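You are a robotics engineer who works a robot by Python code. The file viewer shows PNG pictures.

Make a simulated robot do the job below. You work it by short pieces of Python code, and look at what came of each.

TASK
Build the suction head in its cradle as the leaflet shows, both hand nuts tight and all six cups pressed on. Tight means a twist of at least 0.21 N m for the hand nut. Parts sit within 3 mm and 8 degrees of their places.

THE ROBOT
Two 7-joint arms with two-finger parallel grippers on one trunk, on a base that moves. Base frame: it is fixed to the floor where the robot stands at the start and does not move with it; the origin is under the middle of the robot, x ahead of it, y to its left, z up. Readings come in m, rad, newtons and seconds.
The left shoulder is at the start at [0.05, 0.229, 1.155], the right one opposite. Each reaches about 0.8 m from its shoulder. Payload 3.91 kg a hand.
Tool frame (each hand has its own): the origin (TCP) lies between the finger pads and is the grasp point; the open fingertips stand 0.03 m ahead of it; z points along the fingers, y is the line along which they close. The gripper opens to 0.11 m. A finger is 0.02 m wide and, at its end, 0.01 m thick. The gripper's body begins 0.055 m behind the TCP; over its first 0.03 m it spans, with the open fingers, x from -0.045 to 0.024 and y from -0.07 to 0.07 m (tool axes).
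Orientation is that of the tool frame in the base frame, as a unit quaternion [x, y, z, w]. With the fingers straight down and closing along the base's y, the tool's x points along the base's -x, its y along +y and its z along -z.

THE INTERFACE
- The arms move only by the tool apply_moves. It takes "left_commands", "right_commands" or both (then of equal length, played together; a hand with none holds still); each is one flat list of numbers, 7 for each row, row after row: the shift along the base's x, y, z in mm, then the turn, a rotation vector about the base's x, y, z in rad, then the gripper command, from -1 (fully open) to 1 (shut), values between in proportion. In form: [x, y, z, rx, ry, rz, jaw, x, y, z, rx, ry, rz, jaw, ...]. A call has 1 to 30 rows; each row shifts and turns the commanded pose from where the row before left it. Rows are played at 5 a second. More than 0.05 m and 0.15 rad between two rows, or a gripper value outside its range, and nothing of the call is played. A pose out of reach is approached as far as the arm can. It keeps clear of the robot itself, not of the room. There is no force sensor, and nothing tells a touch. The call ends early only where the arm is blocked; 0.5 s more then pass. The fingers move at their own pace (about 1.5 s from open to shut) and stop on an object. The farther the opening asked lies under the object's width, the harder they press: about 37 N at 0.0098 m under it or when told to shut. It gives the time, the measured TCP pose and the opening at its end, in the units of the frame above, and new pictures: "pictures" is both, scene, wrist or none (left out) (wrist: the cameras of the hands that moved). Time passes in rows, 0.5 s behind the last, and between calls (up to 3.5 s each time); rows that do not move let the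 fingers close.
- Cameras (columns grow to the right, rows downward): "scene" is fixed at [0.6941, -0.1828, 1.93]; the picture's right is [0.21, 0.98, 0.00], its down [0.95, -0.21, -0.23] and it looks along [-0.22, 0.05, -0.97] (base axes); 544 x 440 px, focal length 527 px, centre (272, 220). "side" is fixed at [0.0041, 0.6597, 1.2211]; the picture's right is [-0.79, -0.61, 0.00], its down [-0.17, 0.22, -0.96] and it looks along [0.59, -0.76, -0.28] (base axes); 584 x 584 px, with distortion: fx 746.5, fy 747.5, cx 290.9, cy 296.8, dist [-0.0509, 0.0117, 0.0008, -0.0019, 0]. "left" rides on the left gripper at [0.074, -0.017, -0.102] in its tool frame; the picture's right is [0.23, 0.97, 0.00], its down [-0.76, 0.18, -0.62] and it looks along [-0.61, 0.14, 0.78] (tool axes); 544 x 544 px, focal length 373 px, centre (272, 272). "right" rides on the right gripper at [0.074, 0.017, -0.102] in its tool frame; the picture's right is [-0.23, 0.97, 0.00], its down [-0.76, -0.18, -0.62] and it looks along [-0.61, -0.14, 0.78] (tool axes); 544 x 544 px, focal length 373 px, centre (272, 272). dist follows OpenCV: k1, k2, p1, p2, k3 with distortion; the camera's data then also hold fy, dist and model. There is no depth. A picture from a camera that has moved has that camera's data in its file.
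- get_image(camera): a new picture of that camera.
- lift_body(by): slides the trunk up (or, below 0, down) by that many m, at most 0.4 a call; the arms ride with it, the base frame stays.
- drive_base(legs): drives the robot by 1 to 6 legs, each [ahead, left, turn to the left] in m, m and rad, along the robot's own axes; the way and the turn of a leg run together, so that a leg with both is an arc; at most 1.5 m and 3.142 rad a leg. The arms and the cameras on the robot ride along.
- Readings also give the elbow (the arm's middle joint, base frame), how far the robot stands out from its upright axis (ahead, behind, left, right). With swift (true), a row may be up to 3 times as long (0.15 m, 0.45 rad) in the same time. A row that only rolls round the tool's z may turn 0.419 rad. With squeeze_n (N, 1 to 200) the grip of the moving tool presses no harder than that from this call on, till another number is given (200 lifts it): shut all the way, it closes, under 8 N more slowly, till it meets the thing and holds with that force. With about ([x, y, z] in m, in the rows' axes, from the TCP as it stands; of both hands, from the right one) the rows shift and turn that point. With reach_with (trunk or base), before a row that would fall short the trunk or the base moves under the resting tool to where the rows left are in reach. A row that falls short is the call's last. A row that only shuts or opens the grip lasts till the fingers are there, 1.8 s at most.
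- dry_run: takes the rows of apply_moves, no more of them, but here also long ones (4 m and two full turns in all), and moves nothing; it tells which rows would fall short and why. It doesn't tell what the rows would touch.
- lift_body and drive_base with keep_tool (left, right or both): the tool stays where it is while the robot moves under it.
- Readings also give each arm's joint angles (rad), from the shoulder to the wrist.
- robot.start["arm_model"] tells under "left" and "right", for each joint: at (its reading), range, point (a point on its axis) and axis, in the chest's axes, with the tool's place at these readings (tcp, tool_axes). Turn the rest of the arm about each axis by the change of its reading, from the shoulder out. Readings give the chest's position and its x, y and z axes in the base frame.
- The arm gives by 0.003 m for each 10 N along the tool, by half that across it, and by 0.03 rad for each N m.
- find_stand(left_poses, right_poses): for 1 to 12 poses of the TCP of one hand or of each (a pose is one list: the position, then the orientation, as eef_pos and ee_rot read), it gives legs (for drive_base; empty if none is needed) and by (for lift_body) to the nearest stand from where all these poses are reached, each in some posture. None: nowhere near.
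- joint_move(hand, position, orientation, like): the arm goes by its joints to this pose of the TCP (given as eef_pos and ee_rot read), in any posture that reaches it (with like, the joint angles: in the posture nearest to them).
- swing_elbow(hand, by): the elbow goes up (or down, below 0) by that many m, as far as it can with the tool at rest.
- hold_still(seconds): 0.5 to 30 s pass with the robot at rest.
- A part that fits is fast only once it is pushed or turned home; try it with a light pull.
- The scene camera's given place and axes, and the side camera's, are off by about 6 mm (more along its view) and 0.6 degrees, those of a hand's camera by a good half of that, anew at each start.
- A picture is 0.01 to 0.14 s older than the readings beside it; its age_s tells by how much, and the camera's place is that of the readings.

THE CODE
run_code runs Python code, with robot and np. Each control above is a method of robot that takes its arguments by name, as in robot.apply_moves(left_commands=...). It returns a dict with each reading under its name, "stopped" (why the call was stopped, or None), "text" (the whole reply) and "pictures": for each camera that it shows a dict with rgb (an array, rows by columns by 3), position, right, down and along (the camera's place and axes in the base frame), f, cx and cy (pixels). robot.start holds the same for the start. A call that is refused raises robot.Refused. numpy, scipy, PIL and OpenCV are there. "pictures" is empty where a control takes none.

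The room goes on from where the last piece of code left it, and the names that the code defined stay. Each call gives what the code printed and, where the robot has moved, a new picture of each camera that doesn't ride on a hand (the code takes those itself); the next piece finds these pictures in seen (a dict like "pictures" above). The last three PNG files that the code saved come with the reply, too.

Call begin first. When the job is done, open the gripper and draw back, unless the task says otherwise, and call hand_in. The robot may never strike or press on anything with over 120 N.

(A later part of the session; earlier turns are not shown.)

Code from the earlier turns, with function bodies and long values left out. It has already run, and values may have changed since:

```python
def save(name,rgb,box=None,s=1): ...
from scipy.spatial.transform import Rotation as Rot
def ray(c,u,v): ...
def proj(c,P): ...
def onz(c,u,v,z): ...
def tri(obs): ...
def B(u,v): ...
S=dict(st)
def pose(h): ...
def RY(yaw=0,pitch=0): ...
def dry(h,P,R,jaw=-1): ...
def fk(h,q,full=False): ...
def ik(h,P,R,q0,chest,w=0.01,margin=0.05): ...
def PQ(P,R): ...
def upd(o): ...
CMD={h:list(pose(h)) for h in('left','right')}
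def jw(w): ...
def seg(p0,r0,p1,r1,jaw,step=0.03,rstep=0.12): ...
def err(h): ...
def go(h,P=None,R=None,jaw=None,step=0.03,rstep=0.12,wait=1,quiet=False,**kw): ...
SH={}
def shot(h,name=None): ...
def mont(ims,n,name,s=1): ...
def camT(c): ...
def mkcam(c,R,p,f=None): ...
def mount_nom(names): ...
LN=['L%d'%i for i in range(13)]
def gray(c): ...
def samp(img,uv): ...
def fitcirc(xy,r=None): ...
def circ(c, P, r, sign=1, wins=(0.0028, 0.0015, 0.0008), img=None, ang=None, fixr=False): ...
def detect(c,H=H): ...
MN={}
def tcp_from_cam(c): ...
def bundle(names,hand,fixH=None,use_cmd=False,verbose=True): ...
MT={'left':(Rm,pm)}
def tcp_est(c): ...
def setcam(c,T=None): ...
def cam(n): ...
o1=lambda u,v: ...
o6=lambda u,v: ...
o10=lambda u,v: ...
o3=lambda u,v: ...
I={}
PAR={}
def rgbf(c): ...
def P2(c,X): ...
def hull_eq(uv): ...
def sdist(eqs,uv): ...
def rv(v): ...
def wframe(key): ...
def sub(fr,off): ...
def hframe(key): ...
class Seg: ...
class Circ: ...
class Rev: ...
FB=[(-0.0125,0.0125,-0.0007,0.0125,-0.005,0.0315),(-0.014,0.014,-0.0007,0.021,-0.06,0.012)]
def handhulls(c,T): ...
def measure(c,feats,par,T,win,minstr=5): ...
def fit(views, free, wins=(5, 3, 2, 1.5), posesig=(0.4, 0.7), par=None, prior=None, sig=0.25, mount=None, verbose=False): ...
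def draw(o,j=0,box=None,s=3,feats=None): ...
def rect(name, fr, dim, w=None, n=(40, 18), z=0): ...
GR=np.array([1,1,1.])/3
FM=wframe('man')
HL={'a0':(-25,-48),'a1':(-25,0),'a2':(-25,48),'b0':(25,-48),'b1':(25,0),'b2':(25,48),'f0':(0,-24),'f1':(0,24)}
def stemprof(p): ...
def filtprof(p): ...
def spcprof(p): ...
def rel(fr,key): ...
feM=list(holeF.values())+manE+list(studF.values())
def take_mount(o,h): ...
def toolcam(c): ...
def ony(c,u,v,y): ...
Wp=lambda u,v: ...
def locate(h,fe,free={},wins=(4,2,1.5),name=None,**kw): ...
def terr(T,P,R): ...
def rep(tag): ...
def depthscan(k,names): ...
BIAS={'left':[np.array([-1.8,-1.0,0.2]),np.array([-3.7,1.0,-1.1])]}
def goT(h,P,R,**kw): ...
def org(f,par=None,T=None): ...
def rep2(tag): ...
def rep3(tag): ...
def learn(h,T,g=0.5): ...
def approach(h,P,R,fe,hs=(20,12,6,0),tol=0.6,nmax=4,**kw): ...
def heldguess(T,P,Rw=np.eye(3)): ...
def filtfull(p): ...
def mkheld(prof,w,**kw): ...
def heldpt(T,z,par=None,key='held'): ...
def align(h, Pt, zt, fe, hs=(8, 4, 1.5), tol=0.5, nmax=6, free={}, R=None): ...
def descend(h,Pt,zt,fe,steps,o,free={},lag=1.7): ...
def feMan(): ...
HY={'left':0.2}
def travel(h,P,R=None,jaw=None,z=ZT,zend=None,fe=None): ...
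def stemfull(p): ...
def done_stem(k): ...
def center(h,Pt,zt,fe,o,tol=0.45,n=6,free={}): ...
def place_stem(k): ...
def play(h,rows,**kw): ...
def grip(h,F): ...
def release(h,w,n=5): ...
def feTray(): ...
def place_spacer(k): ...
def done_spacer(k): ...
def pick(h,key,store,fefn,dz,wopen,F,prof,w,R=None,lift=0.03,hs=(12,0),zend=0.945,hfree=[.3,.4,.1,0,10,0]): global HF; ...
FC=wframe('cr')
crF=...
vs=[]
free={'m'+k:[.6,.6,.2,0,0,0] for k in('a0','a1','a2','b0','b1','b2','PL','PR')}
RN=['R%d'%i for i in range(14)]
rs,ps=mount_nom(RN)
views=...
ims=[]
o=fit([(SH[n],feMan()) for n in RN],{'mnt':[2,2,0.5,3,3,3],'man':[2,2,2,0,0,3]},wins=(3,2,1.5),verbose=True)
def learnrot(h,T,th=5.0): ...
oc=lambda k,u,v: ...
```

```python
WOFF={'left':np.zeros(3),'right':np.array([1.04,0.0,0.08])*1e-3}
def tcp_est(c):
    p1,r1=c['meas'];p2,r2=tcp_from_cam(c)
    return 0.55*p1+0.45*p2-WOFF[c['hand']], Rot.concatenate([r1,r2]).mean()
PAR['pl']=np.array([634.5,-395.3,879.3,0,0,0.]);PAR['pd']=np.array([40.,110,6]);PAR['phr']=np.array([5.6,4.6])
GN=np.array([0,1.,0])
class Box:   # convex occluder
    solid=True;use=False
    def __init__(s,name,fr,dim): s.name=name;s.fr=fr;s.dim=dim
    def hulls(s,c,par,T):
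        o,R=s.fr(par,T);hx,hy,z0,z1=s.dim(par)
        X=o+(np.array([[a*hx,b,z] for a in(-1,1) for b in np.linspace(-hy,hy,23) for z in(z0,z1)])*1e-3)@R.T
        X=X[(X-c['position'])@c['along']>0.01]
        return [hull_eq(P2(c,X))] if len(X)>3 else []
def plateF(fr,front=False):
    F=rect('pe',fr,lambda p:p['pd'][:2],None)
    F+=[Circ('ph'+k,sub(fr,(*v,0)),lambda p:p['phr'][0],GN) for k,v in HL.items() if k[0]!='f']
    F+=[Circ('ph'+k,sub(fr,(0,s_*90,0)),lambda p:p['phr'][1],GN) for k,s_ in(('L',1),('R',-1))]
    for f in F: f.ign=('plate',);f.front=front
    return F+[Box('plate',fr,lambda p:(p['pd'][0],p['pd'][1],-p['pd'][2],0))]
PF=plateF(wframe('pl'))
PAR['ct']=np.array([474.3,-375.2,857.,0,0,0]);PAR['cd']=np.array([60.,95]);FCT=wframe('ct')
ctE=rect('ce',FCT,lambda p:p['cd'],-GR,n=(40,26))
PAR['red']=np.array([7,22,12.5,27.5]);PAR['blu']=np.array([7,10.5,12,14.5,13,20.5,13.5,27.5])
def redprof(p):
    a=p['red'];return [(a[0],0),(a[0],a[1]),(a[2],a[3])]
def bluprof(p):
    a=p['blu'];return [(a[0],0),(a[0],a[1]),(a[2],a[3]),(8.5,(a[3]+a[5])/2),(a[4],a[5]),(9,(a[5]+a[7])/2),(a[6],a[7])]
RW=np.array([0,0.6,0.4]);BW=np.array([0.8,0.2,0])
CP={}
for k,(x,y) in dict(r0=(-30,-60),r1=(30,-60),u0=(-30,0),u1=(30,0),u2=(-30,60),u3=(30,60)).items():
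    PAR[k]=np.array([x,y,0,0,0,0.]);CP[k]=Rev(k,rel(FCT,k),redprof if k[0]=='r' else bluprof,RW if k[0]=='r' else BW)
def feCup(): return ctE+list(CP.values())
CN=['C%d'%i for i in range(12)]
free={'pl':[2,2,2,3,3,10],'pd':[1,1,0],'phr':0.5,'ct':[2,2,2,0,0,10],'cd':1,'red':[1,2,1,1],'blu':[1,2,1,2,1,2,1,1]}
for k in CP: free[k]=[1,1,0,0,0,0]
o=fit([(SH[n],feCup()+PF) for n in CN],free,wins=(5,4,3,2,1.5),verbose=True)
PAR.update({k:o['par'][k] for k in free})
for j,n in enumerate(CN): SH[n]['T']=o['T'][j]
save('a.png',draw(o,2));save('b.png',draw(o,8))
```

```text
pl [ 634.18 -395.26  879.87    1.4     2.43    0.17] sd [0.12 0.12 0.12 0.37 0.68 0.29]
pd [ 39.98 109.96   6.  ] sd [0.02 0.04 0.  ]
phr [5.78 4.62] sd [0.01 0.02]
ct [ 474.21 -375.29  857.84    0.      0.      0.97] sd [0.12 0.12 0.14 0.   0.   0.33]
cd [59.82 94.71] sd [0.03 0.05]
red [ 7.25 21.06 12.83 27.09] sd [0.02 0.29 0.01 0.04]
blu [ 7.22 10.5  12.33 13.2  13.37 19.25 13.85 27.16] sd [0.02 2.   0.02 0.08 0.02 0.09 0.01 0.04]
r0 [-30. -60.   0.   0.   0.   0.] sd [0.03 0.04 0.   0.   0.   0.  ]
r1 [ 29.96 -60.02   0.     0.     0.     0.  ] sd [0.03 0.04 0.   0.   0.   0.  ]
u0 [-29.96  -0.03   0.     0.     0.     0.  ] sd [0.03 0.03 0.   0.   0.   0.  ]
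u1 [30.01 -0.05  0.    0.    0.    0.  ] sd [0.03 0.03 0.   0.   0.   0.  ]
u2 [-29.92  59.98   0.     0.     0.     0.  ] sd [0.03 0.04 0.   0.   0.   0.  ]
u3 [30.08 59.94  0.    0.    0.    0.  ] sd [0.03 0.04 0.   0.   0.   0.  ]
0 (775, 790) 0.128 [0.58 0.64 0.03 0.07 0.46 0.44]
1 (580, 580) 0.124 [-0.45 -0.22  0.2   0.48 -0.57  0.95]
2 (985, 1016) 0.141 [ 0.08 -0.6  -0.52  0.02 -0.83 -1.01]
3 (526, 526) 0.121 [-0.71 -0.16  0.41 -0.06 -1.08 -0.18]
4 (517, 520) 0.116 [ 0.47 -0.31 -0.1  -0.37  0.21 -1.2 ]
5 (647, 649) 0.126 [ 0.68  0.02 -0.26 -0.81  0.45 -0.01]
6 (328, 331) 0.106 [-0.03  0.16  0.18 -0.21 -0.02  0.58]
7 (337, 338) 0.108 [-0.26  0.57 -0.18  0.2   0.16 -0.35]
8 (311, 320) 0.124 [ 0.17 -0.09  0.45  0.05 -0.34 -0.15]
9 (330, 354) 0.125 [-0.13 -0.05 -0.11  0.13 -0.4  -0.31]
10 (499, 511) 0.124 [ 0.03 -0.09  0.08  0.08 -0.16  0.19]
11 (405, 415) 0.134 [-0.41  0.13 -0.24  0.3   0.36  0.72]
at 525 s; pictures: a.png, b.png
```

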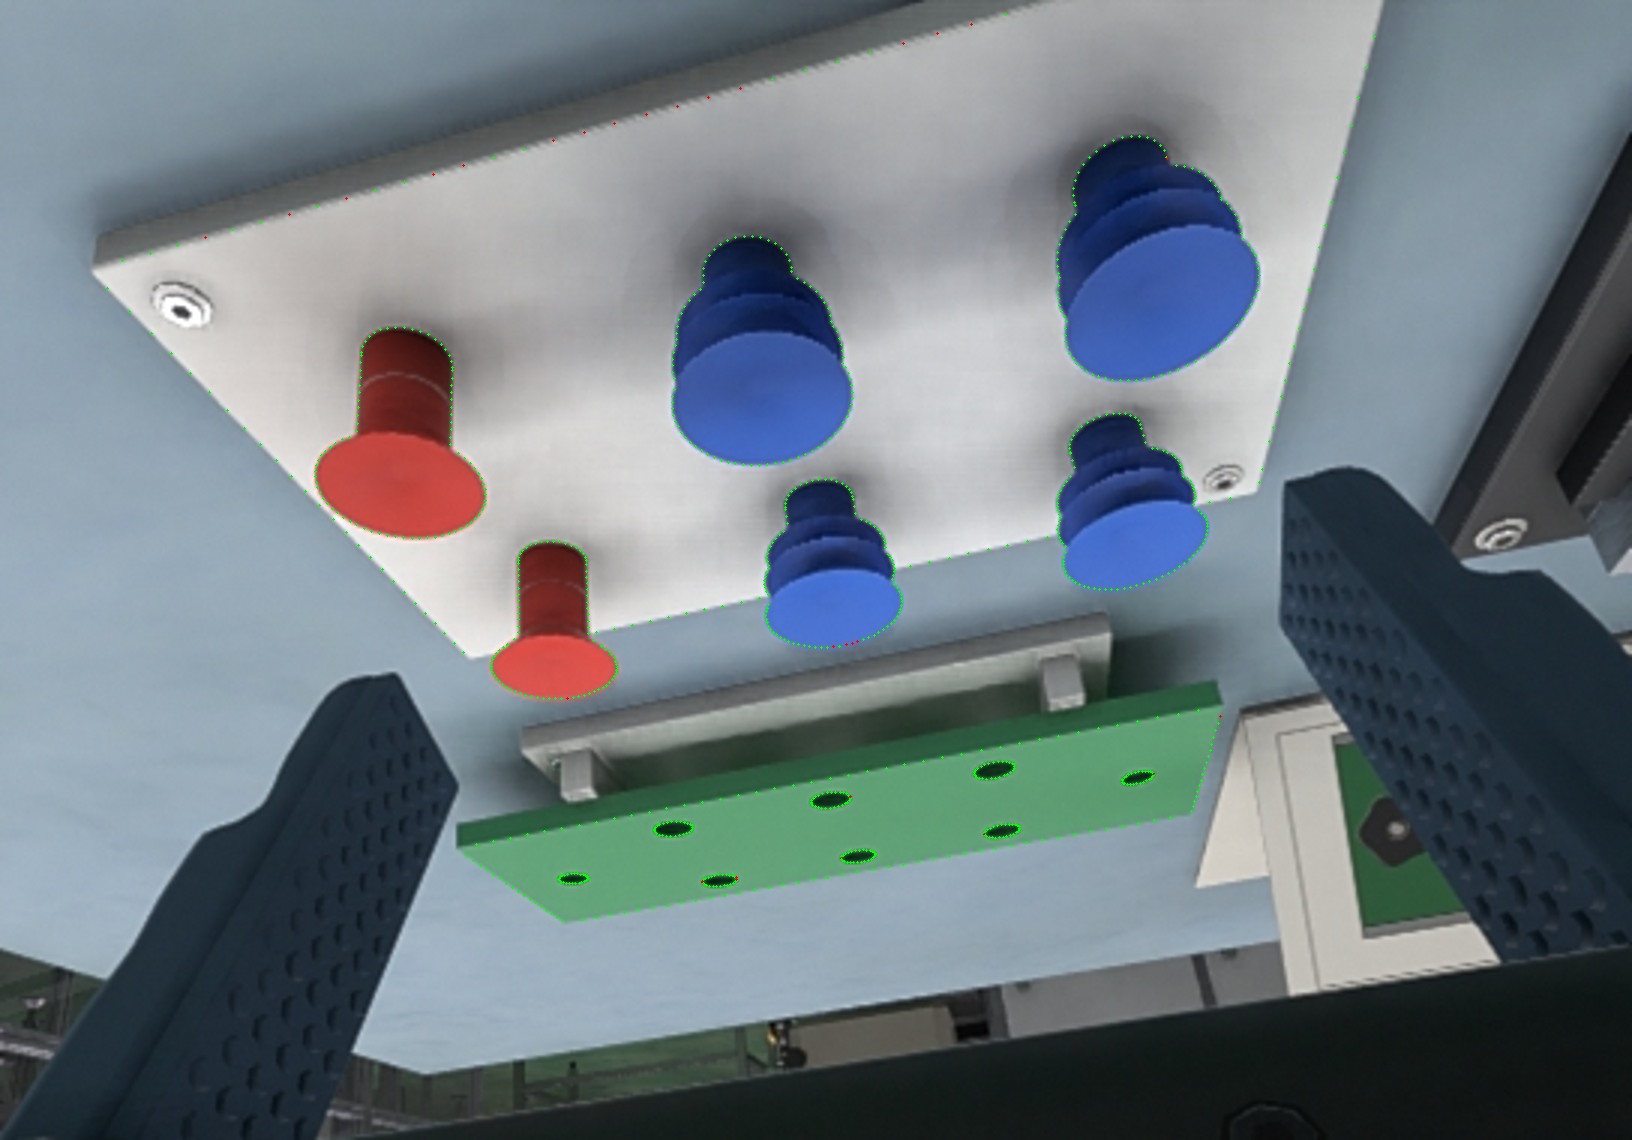

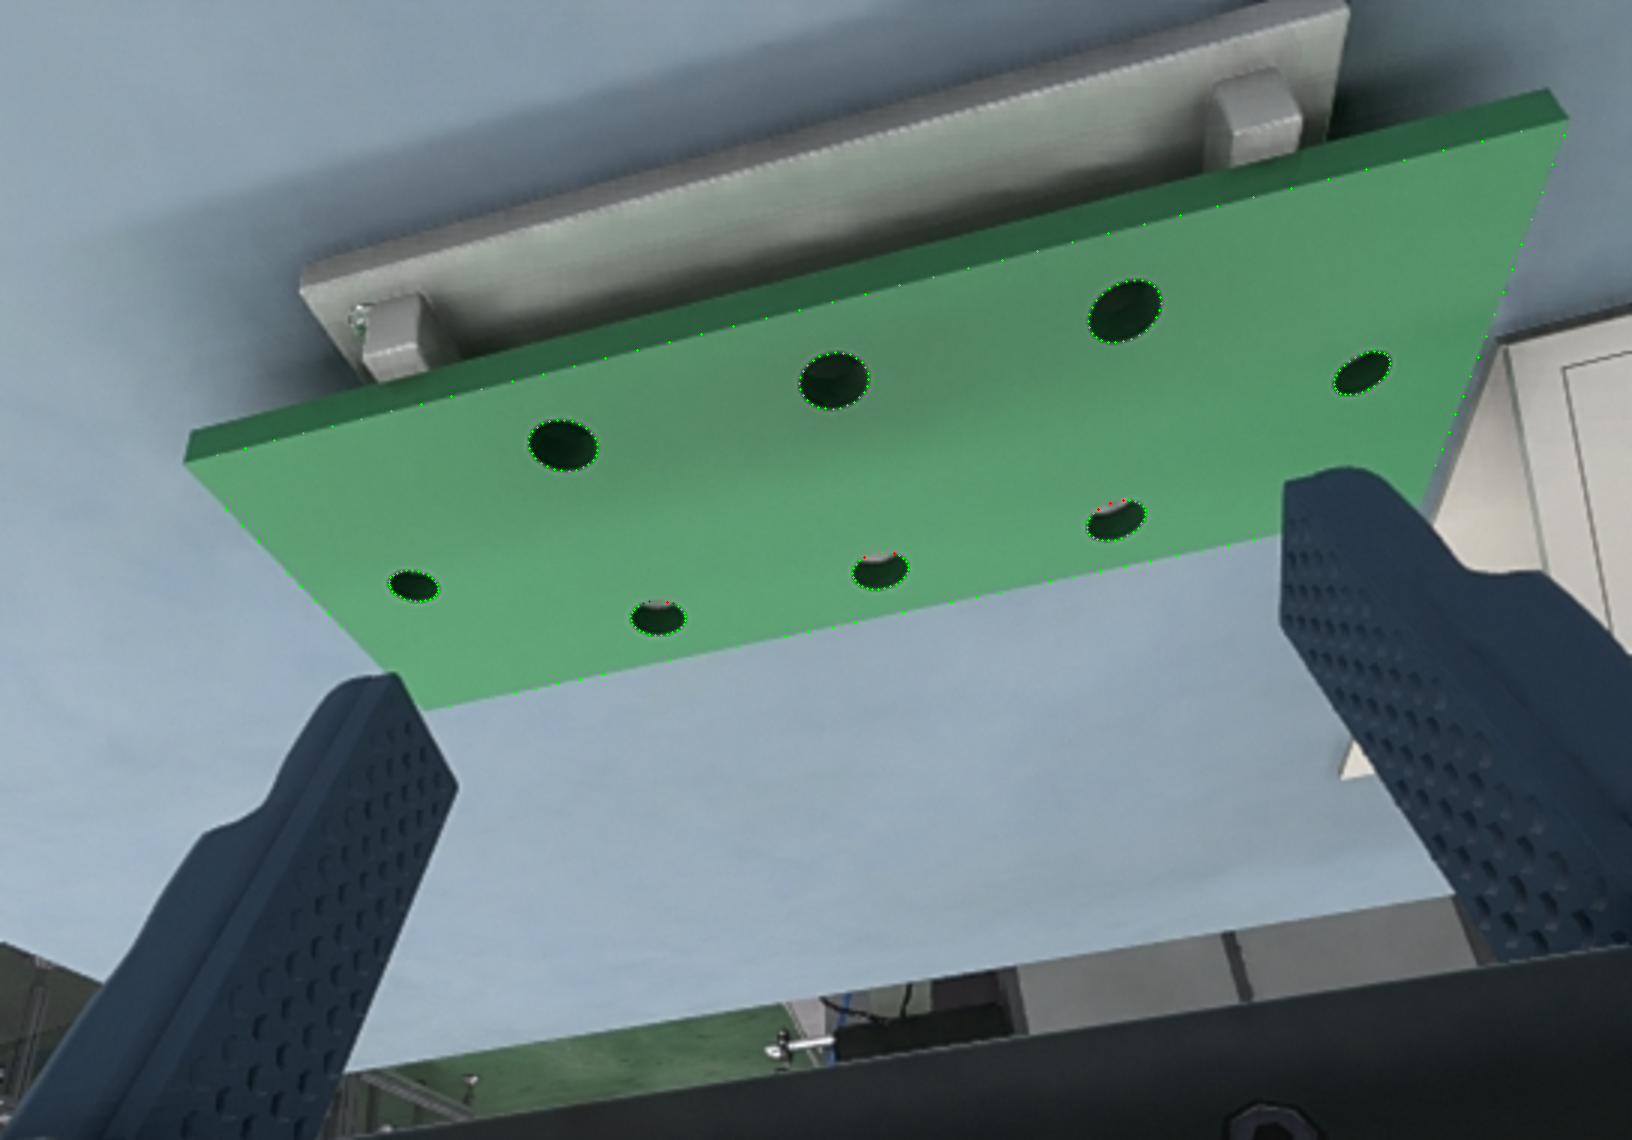

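```python
be=Seg('pb',wframe('pl'),lambda p:((-p['pd'][0],110,-p['pd'][2]),(-p['pd'][0],-110,-p['pd'][2])),None,n=40);be.ign=('plate',)
PAR['pd'][2]=7.5
o=fit([(SH[n],feCup()+PF+[be]) for n in('C2','C8','C6')],{'pd':[0,0,2]},wins=(3,2,1.5),verbose=True);PAR['pd']=o['par']['pd']
PAR['pl'][3:5]=0
def fePl(): return PF+feCup()
Pp=PAR['pl'][:3]*1e-3+[0,0,(29.5-PAR['pd'][2]-5.5)*1e-3];R90=RY(-90)
goT('right',[Pp[0],Pp[1],0.95],R90,jaw=jw(0.098),wait=4)
o=locate('right',fePl());learn('right',o['T'][0],0.9);learnrot('right',o['T'][0],3);print(terr(o['T'][0],Pp,R90))
o=approach('right',Pp,R90,fePl(),hs=(35,18,0))
save('a.png',draw(o))
```

```text
pd [ 39.98 109.96   7.8 ] sd [0.   0.   0.06]
0 (1016, 1047) 0.141 [ 0.08 -0.61 -0.52  0.03 -0.85 -1.01]
1 (351, 360) 0.124 [ 0.17 -0.09  0.45  0.08 -0.34 -0.23]
2 (368, 371) 0.112 [-0.05  0.15  0.2  -0.19 -0.04  0.68]
right at [ 0.6338 -0.3966  0.9485] err mm [2.4 1.1 2.9] mrad [ 4. -1. -3.] w 0.0981
(array([ 1.8687, -0.9686, 55.065 ]), array([ 1.7447,  0.1522, -0.7323]))
 dz 35 err [-0.17 -0.93 -0.63] [ 2.1 -0.2 -0.9] (302, 326)
 dz 18 err [-0.04  0.41 -0.11] [ 2.4 -0.3 -0.6] (225, 261)
 dz 0 err [0.31 0.35 0.21] [ 2.2  0.2 -1.2] (182, 227)
at 529 s; pictures: scene, side, a.png
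```

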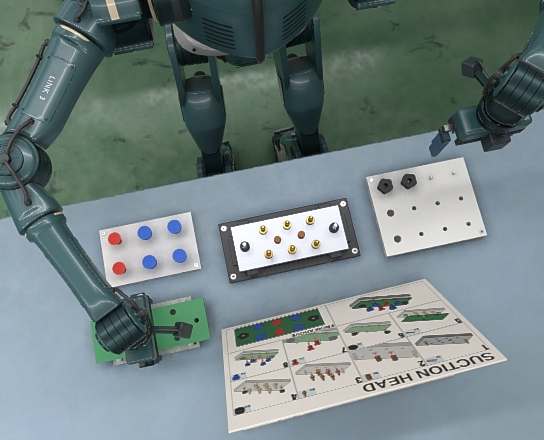

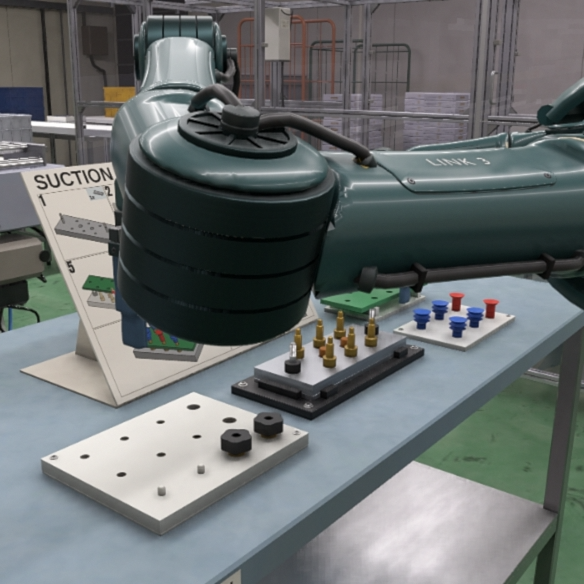

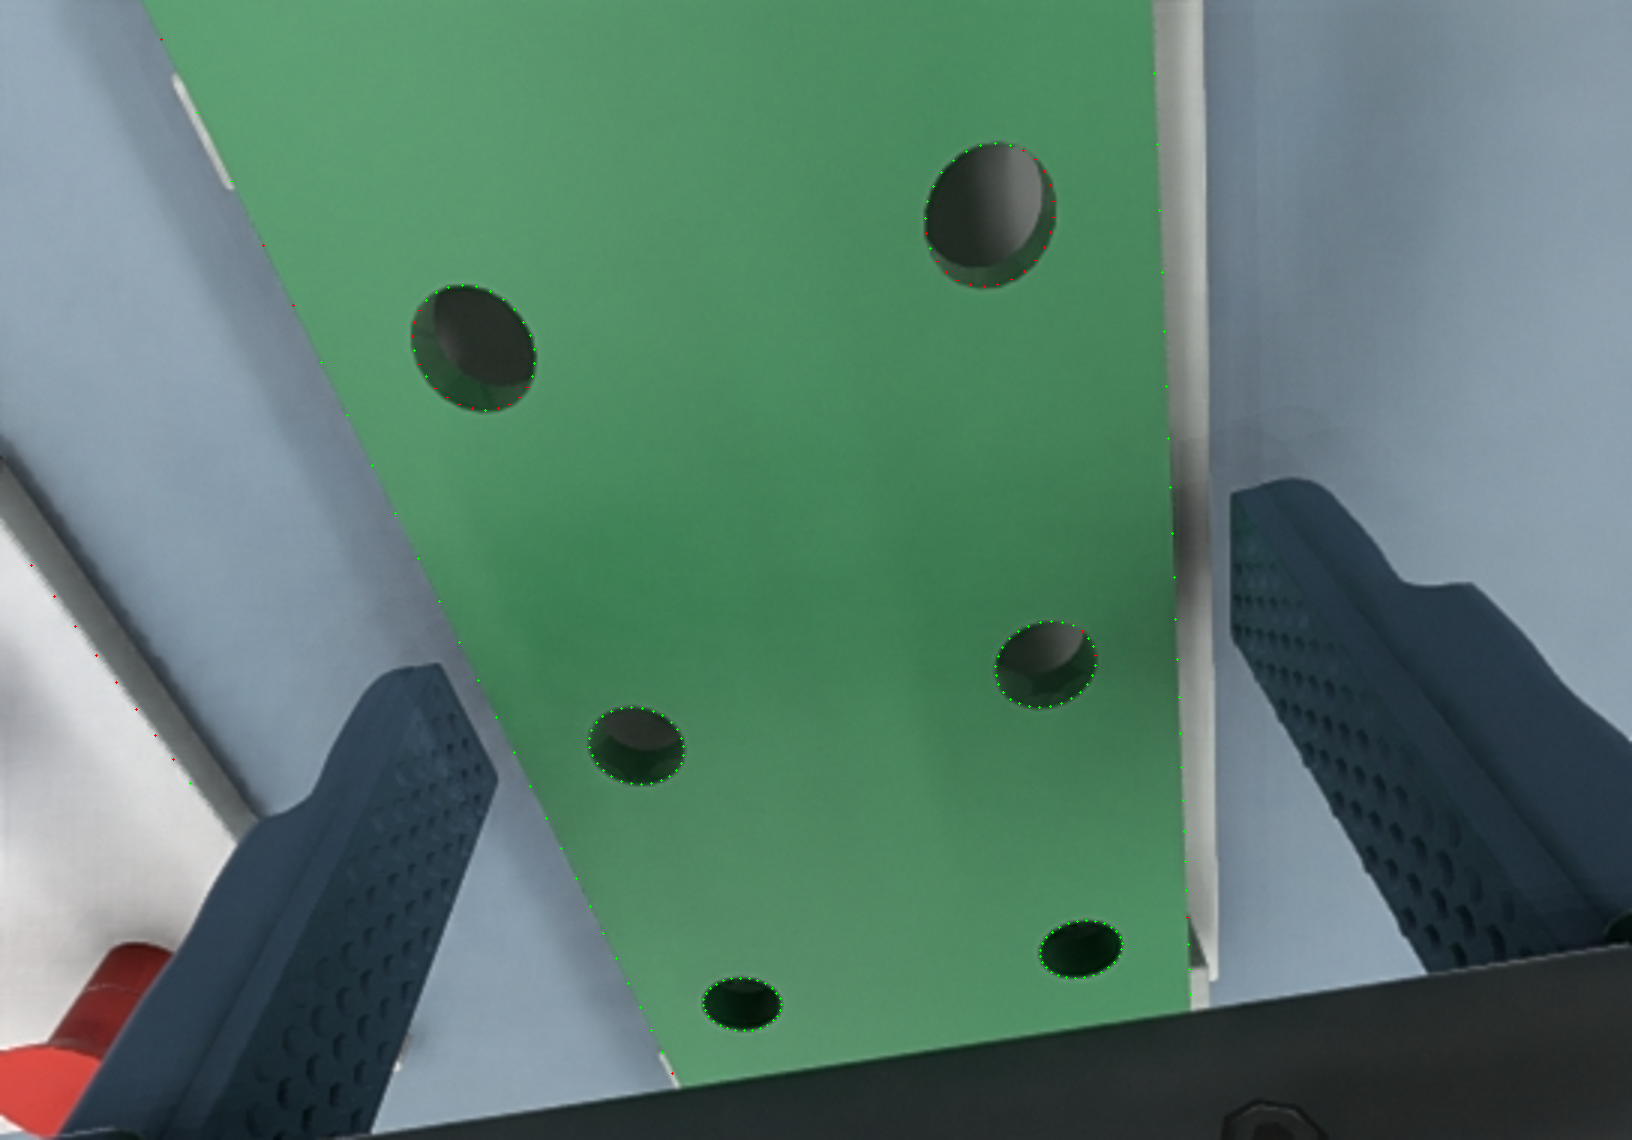

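```python
PAR['phr']=np.array([5.88,4.72]);PAR['pd'][2]=8.0
grip('right',45)
o=locate('right',fePl(),{'pl':[1,1,.2,1,1,5]});print(o['par']['pl'],terr(o['T'][0],Pp,R90))
P0,R0=wframe('pl')(o['par']);PAR['hp']=heldguess(o['T'][0],P0,R0);print(PAR['hp'])
def hpframe(par,T):
    p=par['hp'];M=T[1].as_matrix()@R90.as_matrix().T
    return T[0]+M@(p[:3]*1e-3),M@rv(p[3:6]*1e-3)
def hpguess(T,P,Rw):
    M=T[1].as_matrix()@R90.as_matrix().T
    return np.r_[M.T@(np.array(P)-T[0])*1000,Rot.from_matrix(M.T@Rw).as_rotvec()*1000]
PAR['hp']=hpguess(o['T'][0],P0,R0);HPF=plateF(hpframe,True)
o=locate('right',HPF,{'hp':[1,1,1,20,10,10]});print('before',o['par']['hp'].round(2),o['sd']['hp'].round(2))
go('right',CMD['right'][0]+[0,0,0.03],step=0.004,wait=3)
o=locate('right',HPF+feCup(),{'hp':[1,1,1,20,10,10]});print('after',o['par']['hp'].round(2),o['sd']['hp'].round(2));PAR['hp']=o['par']['hp']
save('a.png',draw(o))
```

```text
width 0.0797
[ 633.5713 -395.8346  879.8874    1.1954   -0.058    -0.5461] (array([-0.1218, -0.0215,  0.3062]), array([ 1.8079,  0.6625, -1.4303]))
[   0.5879   -0.4779  -16.4904    0.0849   -1.0466 1571.6809]
before [ -0.47  -0.57 -16.47   1.69  -0.86   0.87] [0.02 0.03 0.05 0.85 1.41 0.4 ]
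right at [ 0.6322 -0.3953  0.9239] err mm [1.  0.4 1.8] mrad [ 3.  0. -3.] w 0.0797
after [ -0.48  -0.62 -16.55   1.5   -0.37   0.55] [0.02 0.03 0.05 0.89 1.58 0.44]
at 533 s; pictures: scene, side, a.png
```

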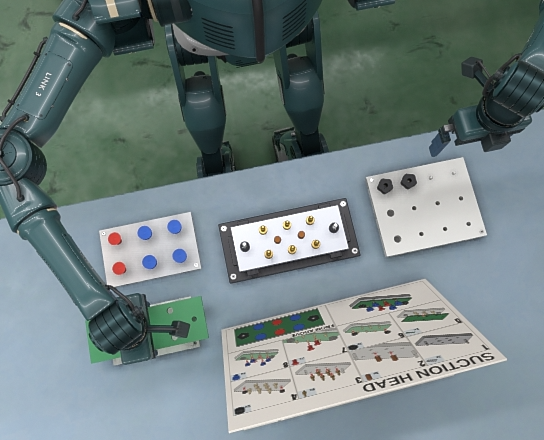

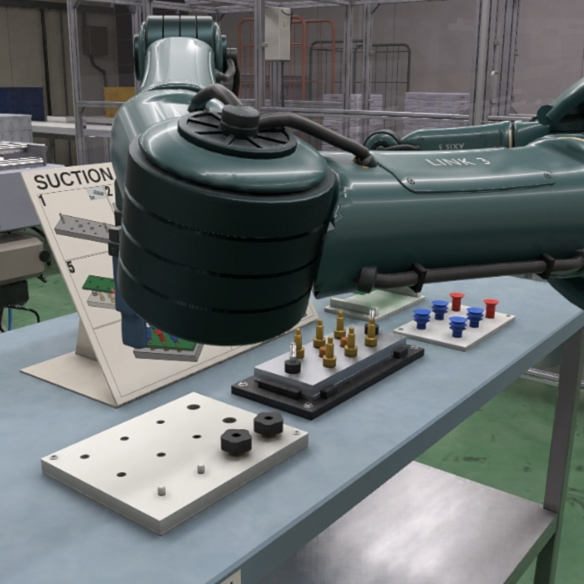

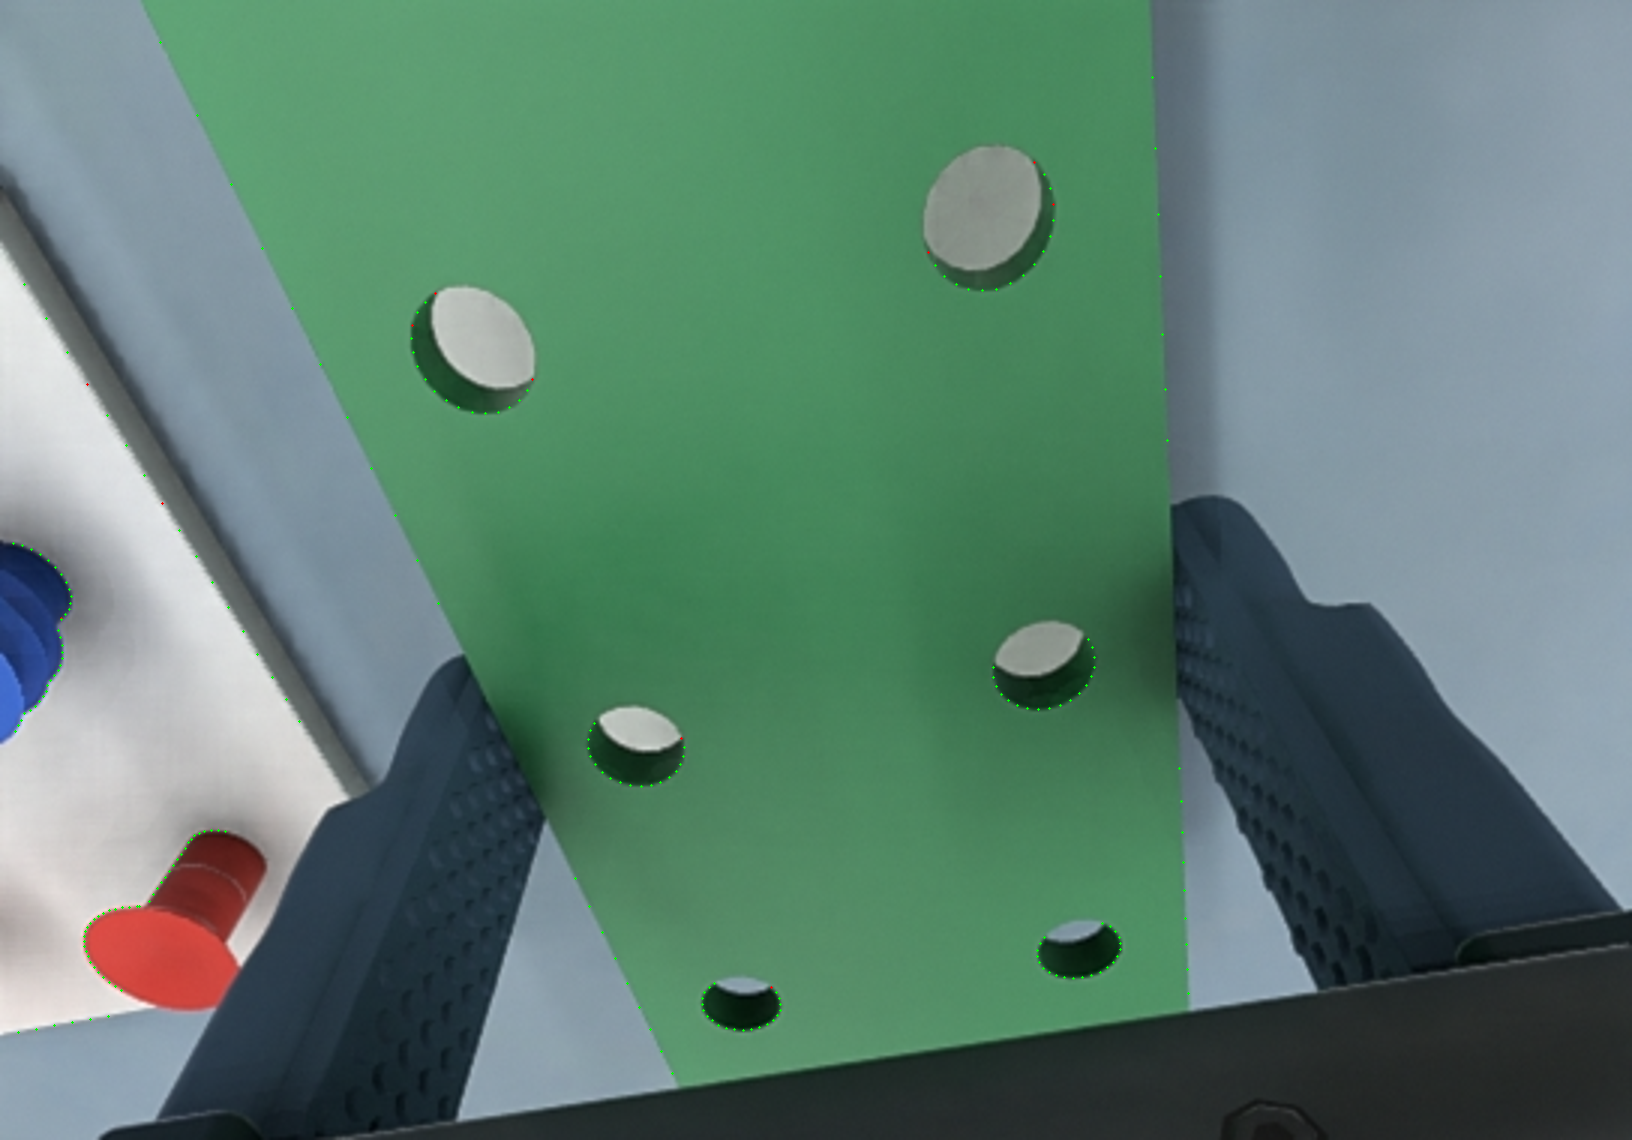

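```python
HY['right']=-0.48
Pm=PAR['man'][:3]*1e-3
go('right',[*CMD['right'][0][:2],0.975],step=0.01,wait=0,quiet=True)
goT('right',[Pm[0]+0.0005,-0.395,0.975],R90,step=0.015,wait=0,quiet=True)
goT('right',[Pm[0]+0.0005,Pm[1]+0.0006,0.975],R90,step=0.015,wait=2)
goT('right',[Pm[0]+0.0005,Pm[1]+0.0006,0.957],R90,step=0.006,wait=2)
print(dry('left',[0.43,0.07,0.97],RY(-40,15)))
go('left',[0.42,0.12,1.0],RY(-30,10),wait=1)
go('left',[0.425,0.05,0.96],RY(-42,18),wait=3)
cl=shot('left');cr=shot('right')
save('a.png',cl['rgb'],(0,0,544,380),3);save('b.png',cr['rgb'],(0,0,544,380),2)
print(S['left_joint angles'],S['right_joint angles'])
```

```text
right at [ 0.513  -0.0952  0.9728] err mm [ 2.5 -0.3  2.3] mrad [ 3.  0. -3.] w 0.0797
right at [ 0.513  -0.0952  0.9548] err mm [ 2.8 -0.8  2.1] mrad [ 3.  0. -1.] w 0.0797
every row is in reach
left at [0.42 0.12 1.  ] err mm [-2.9 -1.6 -2. ] mrad [0. 5. 2.] w 0.1099
left at [0.425 0.05  0.96 ] err mm [-0.7 -0.6  0.2] mrad [-6. 11. -1.] w 0.1099
[1.318, 0.946, -1.398, 2.334, -1.878, 1.395, -2.492] [1.536, 0.258, -1.592, 1.553, -1.602, 1.539, -0.274]
at 545 s; pictures: scene, side, a.png, b.png
```

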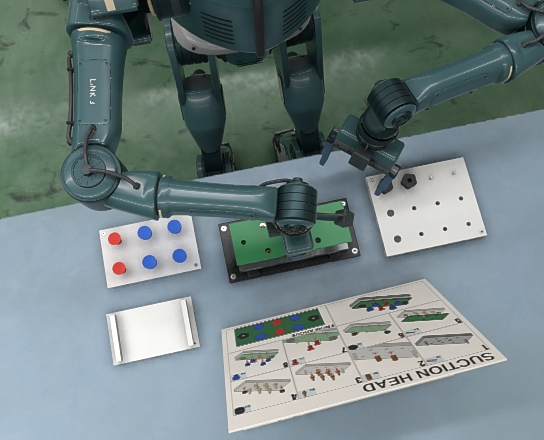

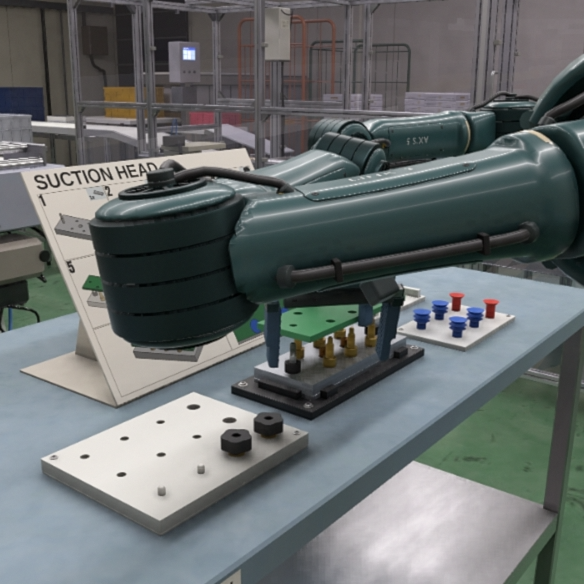

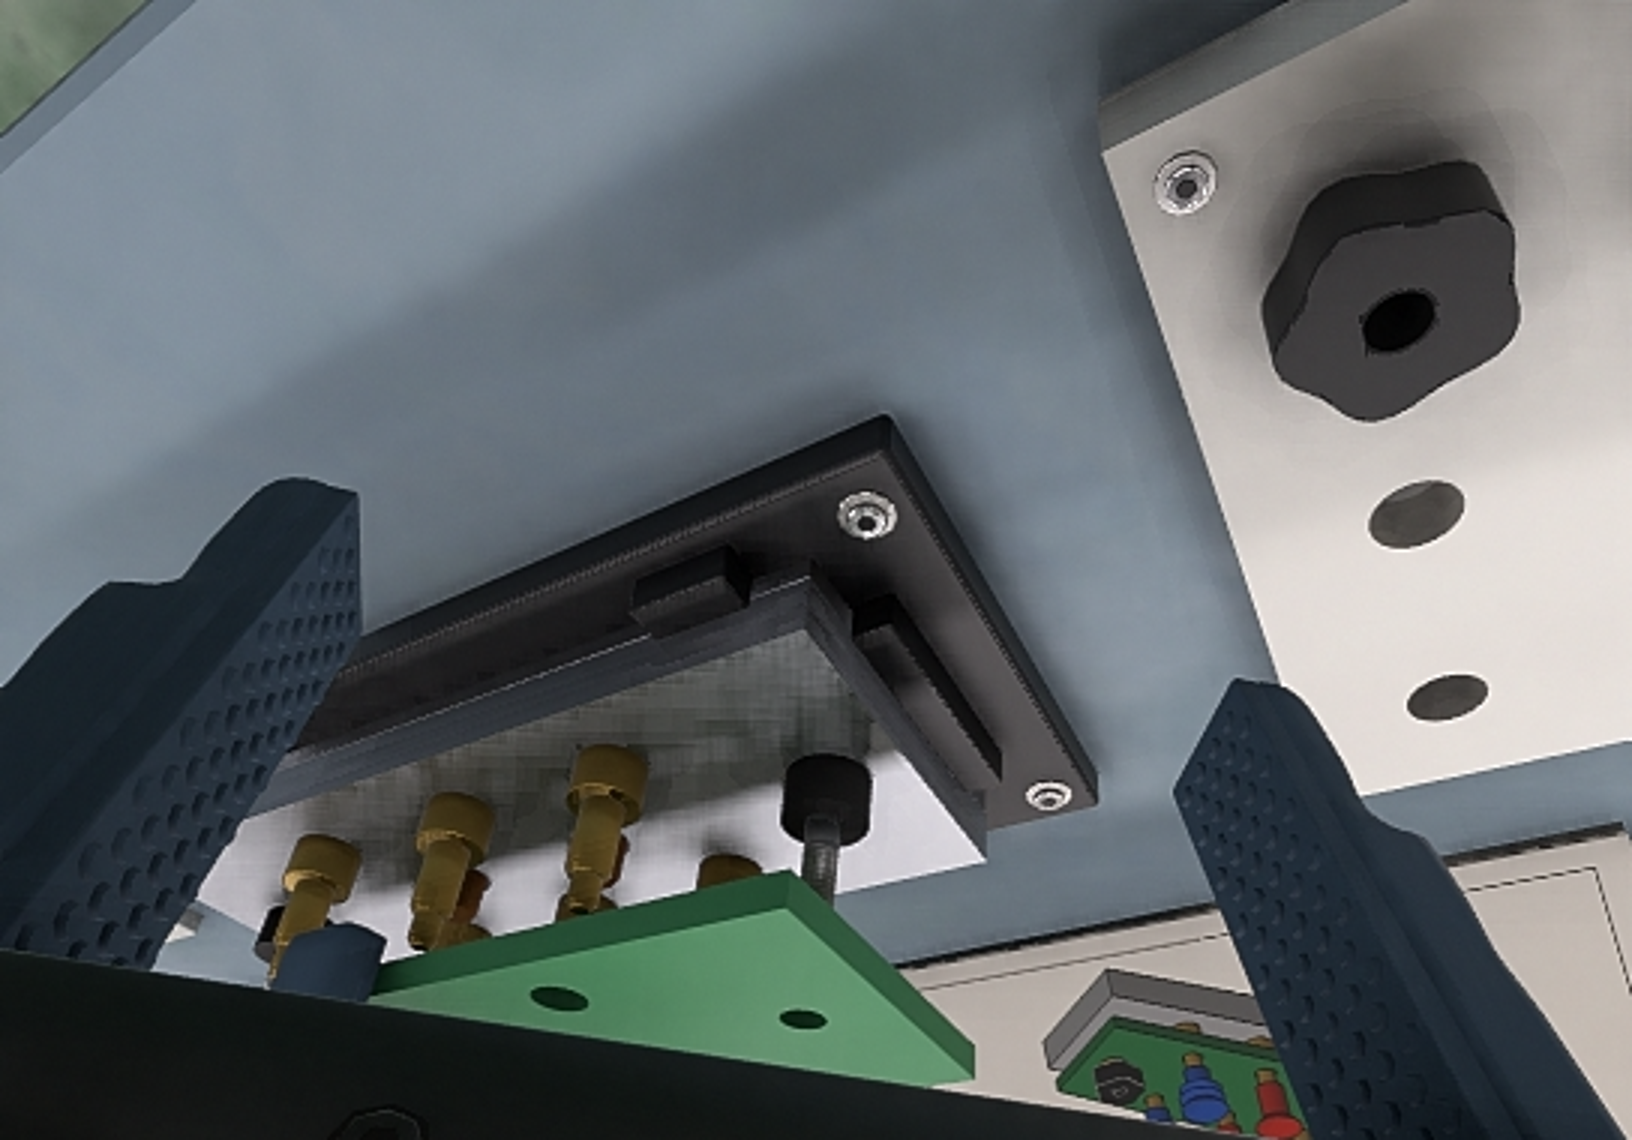

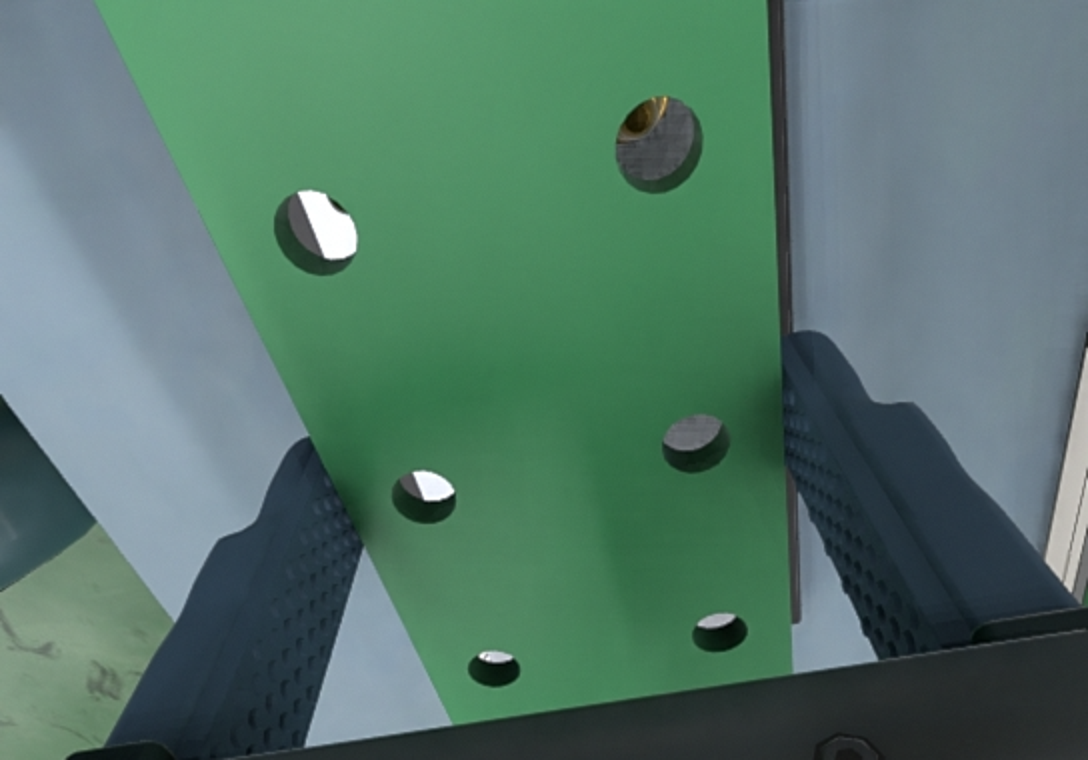

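```python
def camgo(h,C,R,**kw):
    return go(h,np.array(C)-R.apply(MT[h][1]),R,**kw)
camgo('left',[0.35,0.085,1.085],RY(-52,25),wait=3)
print(S['left_joint angles'])
PW=plateF(wframe('pl'),True)
nearbot=[Seg('pb0',wframe('pl'),lambda p:((-p['pd'][0],110,-7.85),(-p['pd'][0],-110,-7.85)),None,n=40),Seg('pb1',wframe('pl'),lambda p:((p['pd'][0],110,-7.85),(-p['pd'][0],110,-7.85)),None,n=16)]
for f in nearbot: f.front=True
class OtherHand:
    solid=True;use=False;name='other'
    def __init__(s,h): s.h=h
    def hulls(s,c,par,T):
        p,r=pose(s.h);w=S[s.h+'_gripper_width']/2;E=[]
        for sg in(-1,1):
            for x0,x1,y0,y1,z0,z1 in FB:
                E.append(hull_eq(P2(c,p+r.apply(np.array([[x,sg*(w+y),z] for x in(x0,x1) for y in(y0,y1) for z in(z0,z1)])))))
        return E
def plate_obs(both=True):
    cr=shot('right');cl=shot('left');Tr=tcp_est(cr)
    P_,R_=hpframe(PAR,Tr);PAR['pl']=np.r_[P_*1000,Rot.from_matrix(R_).as_rotvec()*1000]
    feL=PW+nearbot+feMan()+crF+feTray()+[OtherHand('right')]
    o=fit([(cl,feL),(cr,PW)],{'pl':[2,2,2,15,10,10]},wins=(4,3,2,1.5))
    e=o['par']['pl']-PAR['man'];e[2]-=8
    print('plate bottom vs manifold',e.round(2),'sd',o['sd']['pl'].round(2),o['n'],'dT right',o['dT'][1].round(2))
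    o['e']=e;return o
o=plate_obs()
save('a.png',draw(o,0));
```

```text
left at [0.4278 0.0093 1.0278] err mm [-2.8  0.7  0.6] mrad [-1.  6. -4.] w 0.1099
[1.433, 0.867, -1.262, 2.332, -1.714, 1.405, -2.595]
plate bottom vs manifold [ 0.37 -0.69 50.03  1.17  0.59  0.14] sd [0.12 0.1  0.12 0.65 1.01 0.58] [(606, 659), (158, 165)] dT right [-0.5   0.07 -0.42 -0.64  0.05  0.11]
at 546 s; pictures: scene, side, a.png
```

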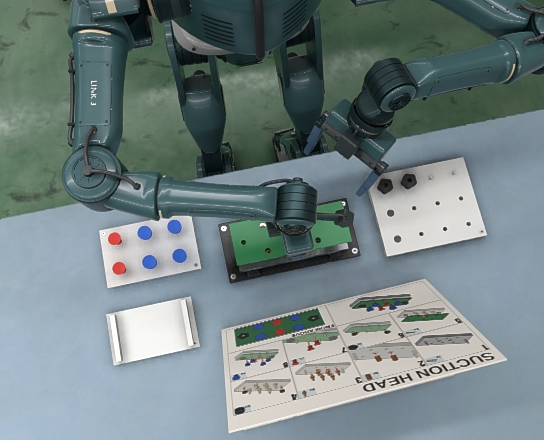

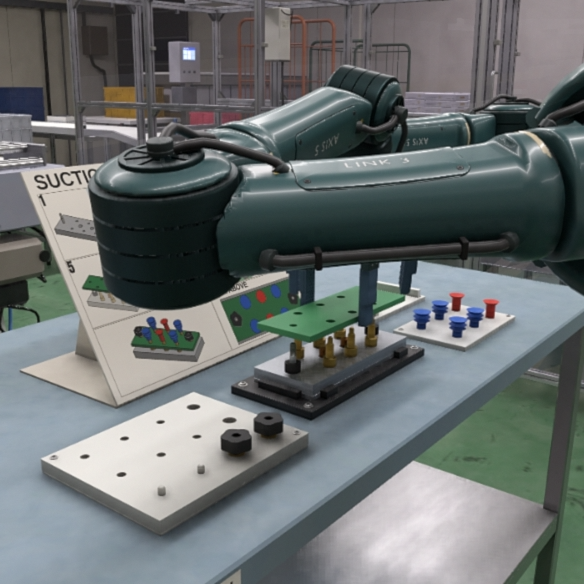

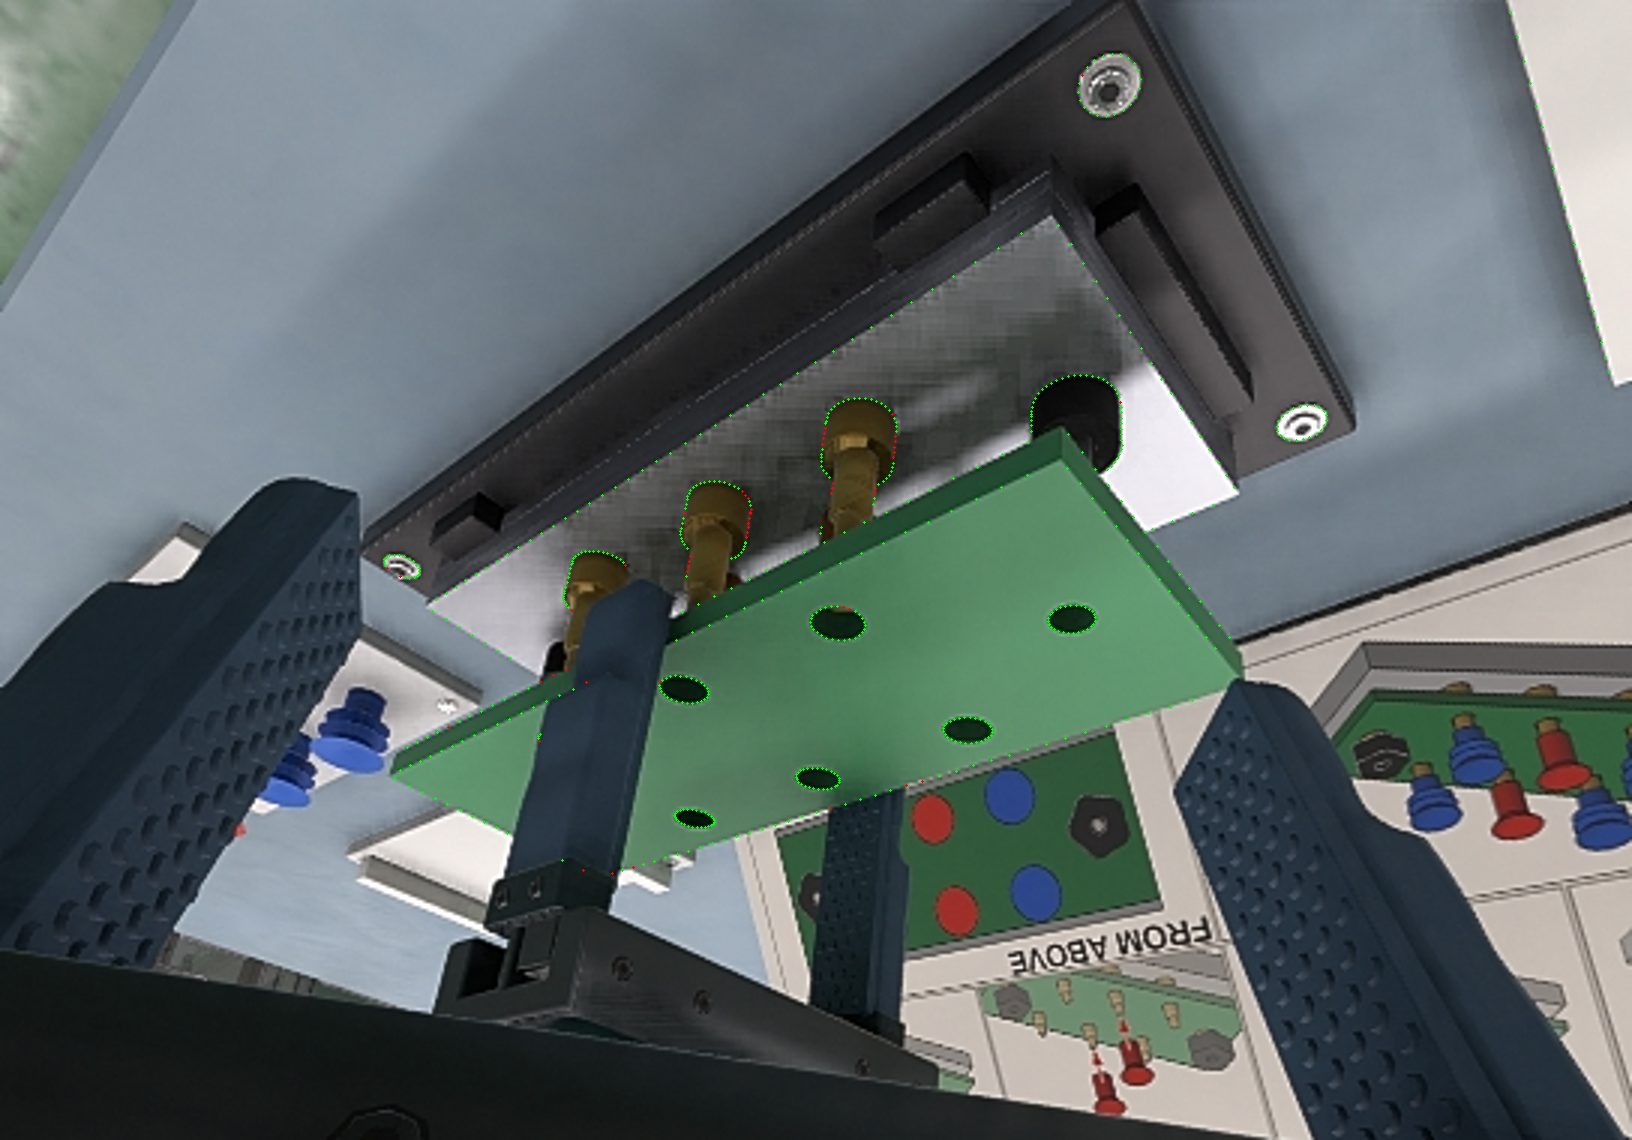

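```python
def pmove(d): go('right',CMD['right'][0]+np.array(d)*1e-3,wait=3,quiet=True,step=0.003)
def pcorr(e,tol=0.5): return -np.where(np.abs(e[:2])>tol,np.sign(e[:2])*np.clip(np.abs(e[:2]),0.4,1.5)*0.8,0)
pmove([*pcorr(o['e']),-8]);o=plate_obs()
pmove([*pcorr(o['e']),37.3-o['e'][2]]);o=plate_obs()
for i in range(5):
    if np.abs(o['e'][:2]).max()<0.5: break
    pmove([*pcorr(o['e']),0]);o=plate_obs()
zc=o['e'][2];okp=True
for z in(34,31.5,28,25,20,15,13):
    pmove([*pcorr(o['e'],0.65),z-zc]);zc=z;o=plate_obs()
    if o['e'][2]-z>1.6 or abs(o['e'][3])>12 or abs(o['e'][4])>15: print('catch');okp=False;break
save('a.png',draw(o,0));save('b.png',draw(o,1,s=2))
```

```text
plate bottom vs manifold [-0.67  0.01 41.63  0.92  1.09  0.28] sd [0.12 0.09 0.12 0.67 1.04 0.57] [(537, 597), (163, 166)] dT right [-0.11 -0.34  0.04 -0.53  0.02  0.06]
plate bottom vs manifold [ 0.39  0.16 37.82  0.55  1.08 -0.11] sd [0.12 0.09 0.12 0.67 1.03 0.57] [(538, 577), (168, 172)] dT right [-0.02 -0.42  0.02 -0.52  0.08  0.12]
plate bottom vs manifold [ 0.53  0.07 34.15  0.65  0.37 -0.26] sd [0.11 0.09 0.12 0.67 1.04 0.56] [(540, 564), (171, 184)] dT right [-0.22 -0.46  0.2  -0.56  0.08  0.28]
plate bottom vs manifold [ 0.57  0.03 31.44  0.62  0.84 -0.48] sd [0.12 0.09 0.13 0.69 1.02 0.57] [(511, 533), (186, 190)] dT right [ 0.79  0.57 -0.06 -0.33  0.08  0.15]
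plate bottom vs manifold [ 0.48  0.18 28.91  0.47  1.18 -0.26] sd [0.12 0.09 0.13 0.69 1.03 0.57] [(508, 528), (191, 198)] dT right [ 0.5  -0.47 -0.16 -0.47  0.1   0.19]
plate bottom vs manifold [ 0.68  0.04 24.99  0.21  0.22 -0.36] sd [0.12 0.09 0.14 0.72 1.09 0.57] [(459, 503), (172, 188)] dT right [-0.23 -0.34 -0.23 -0.32  0.15  0.12]
plate bottom vs manifold [ 0.49  0.22 20.23  0.48  0.46 -0.95] sd [0.12 0.09 0.14 0.75 1.11 0.57] [(435, 467), (173, 185)] dT right [ 1.28 -0.43  0.32 -0.29  0.19  0.38]
plate bottom vs manifold [ 0.47  0.27 20.18  0.99 -0.58 -1.04] sd [0.13 0.09 0.15 0.75 1.12 0.58] [(430, 466), (170, 184)] dT right [ 1.23 -0.43  0.34 -0.25  0.21  0.3 ]
catch
at 555 s; pictures: scene, side, a.png, b.png
```

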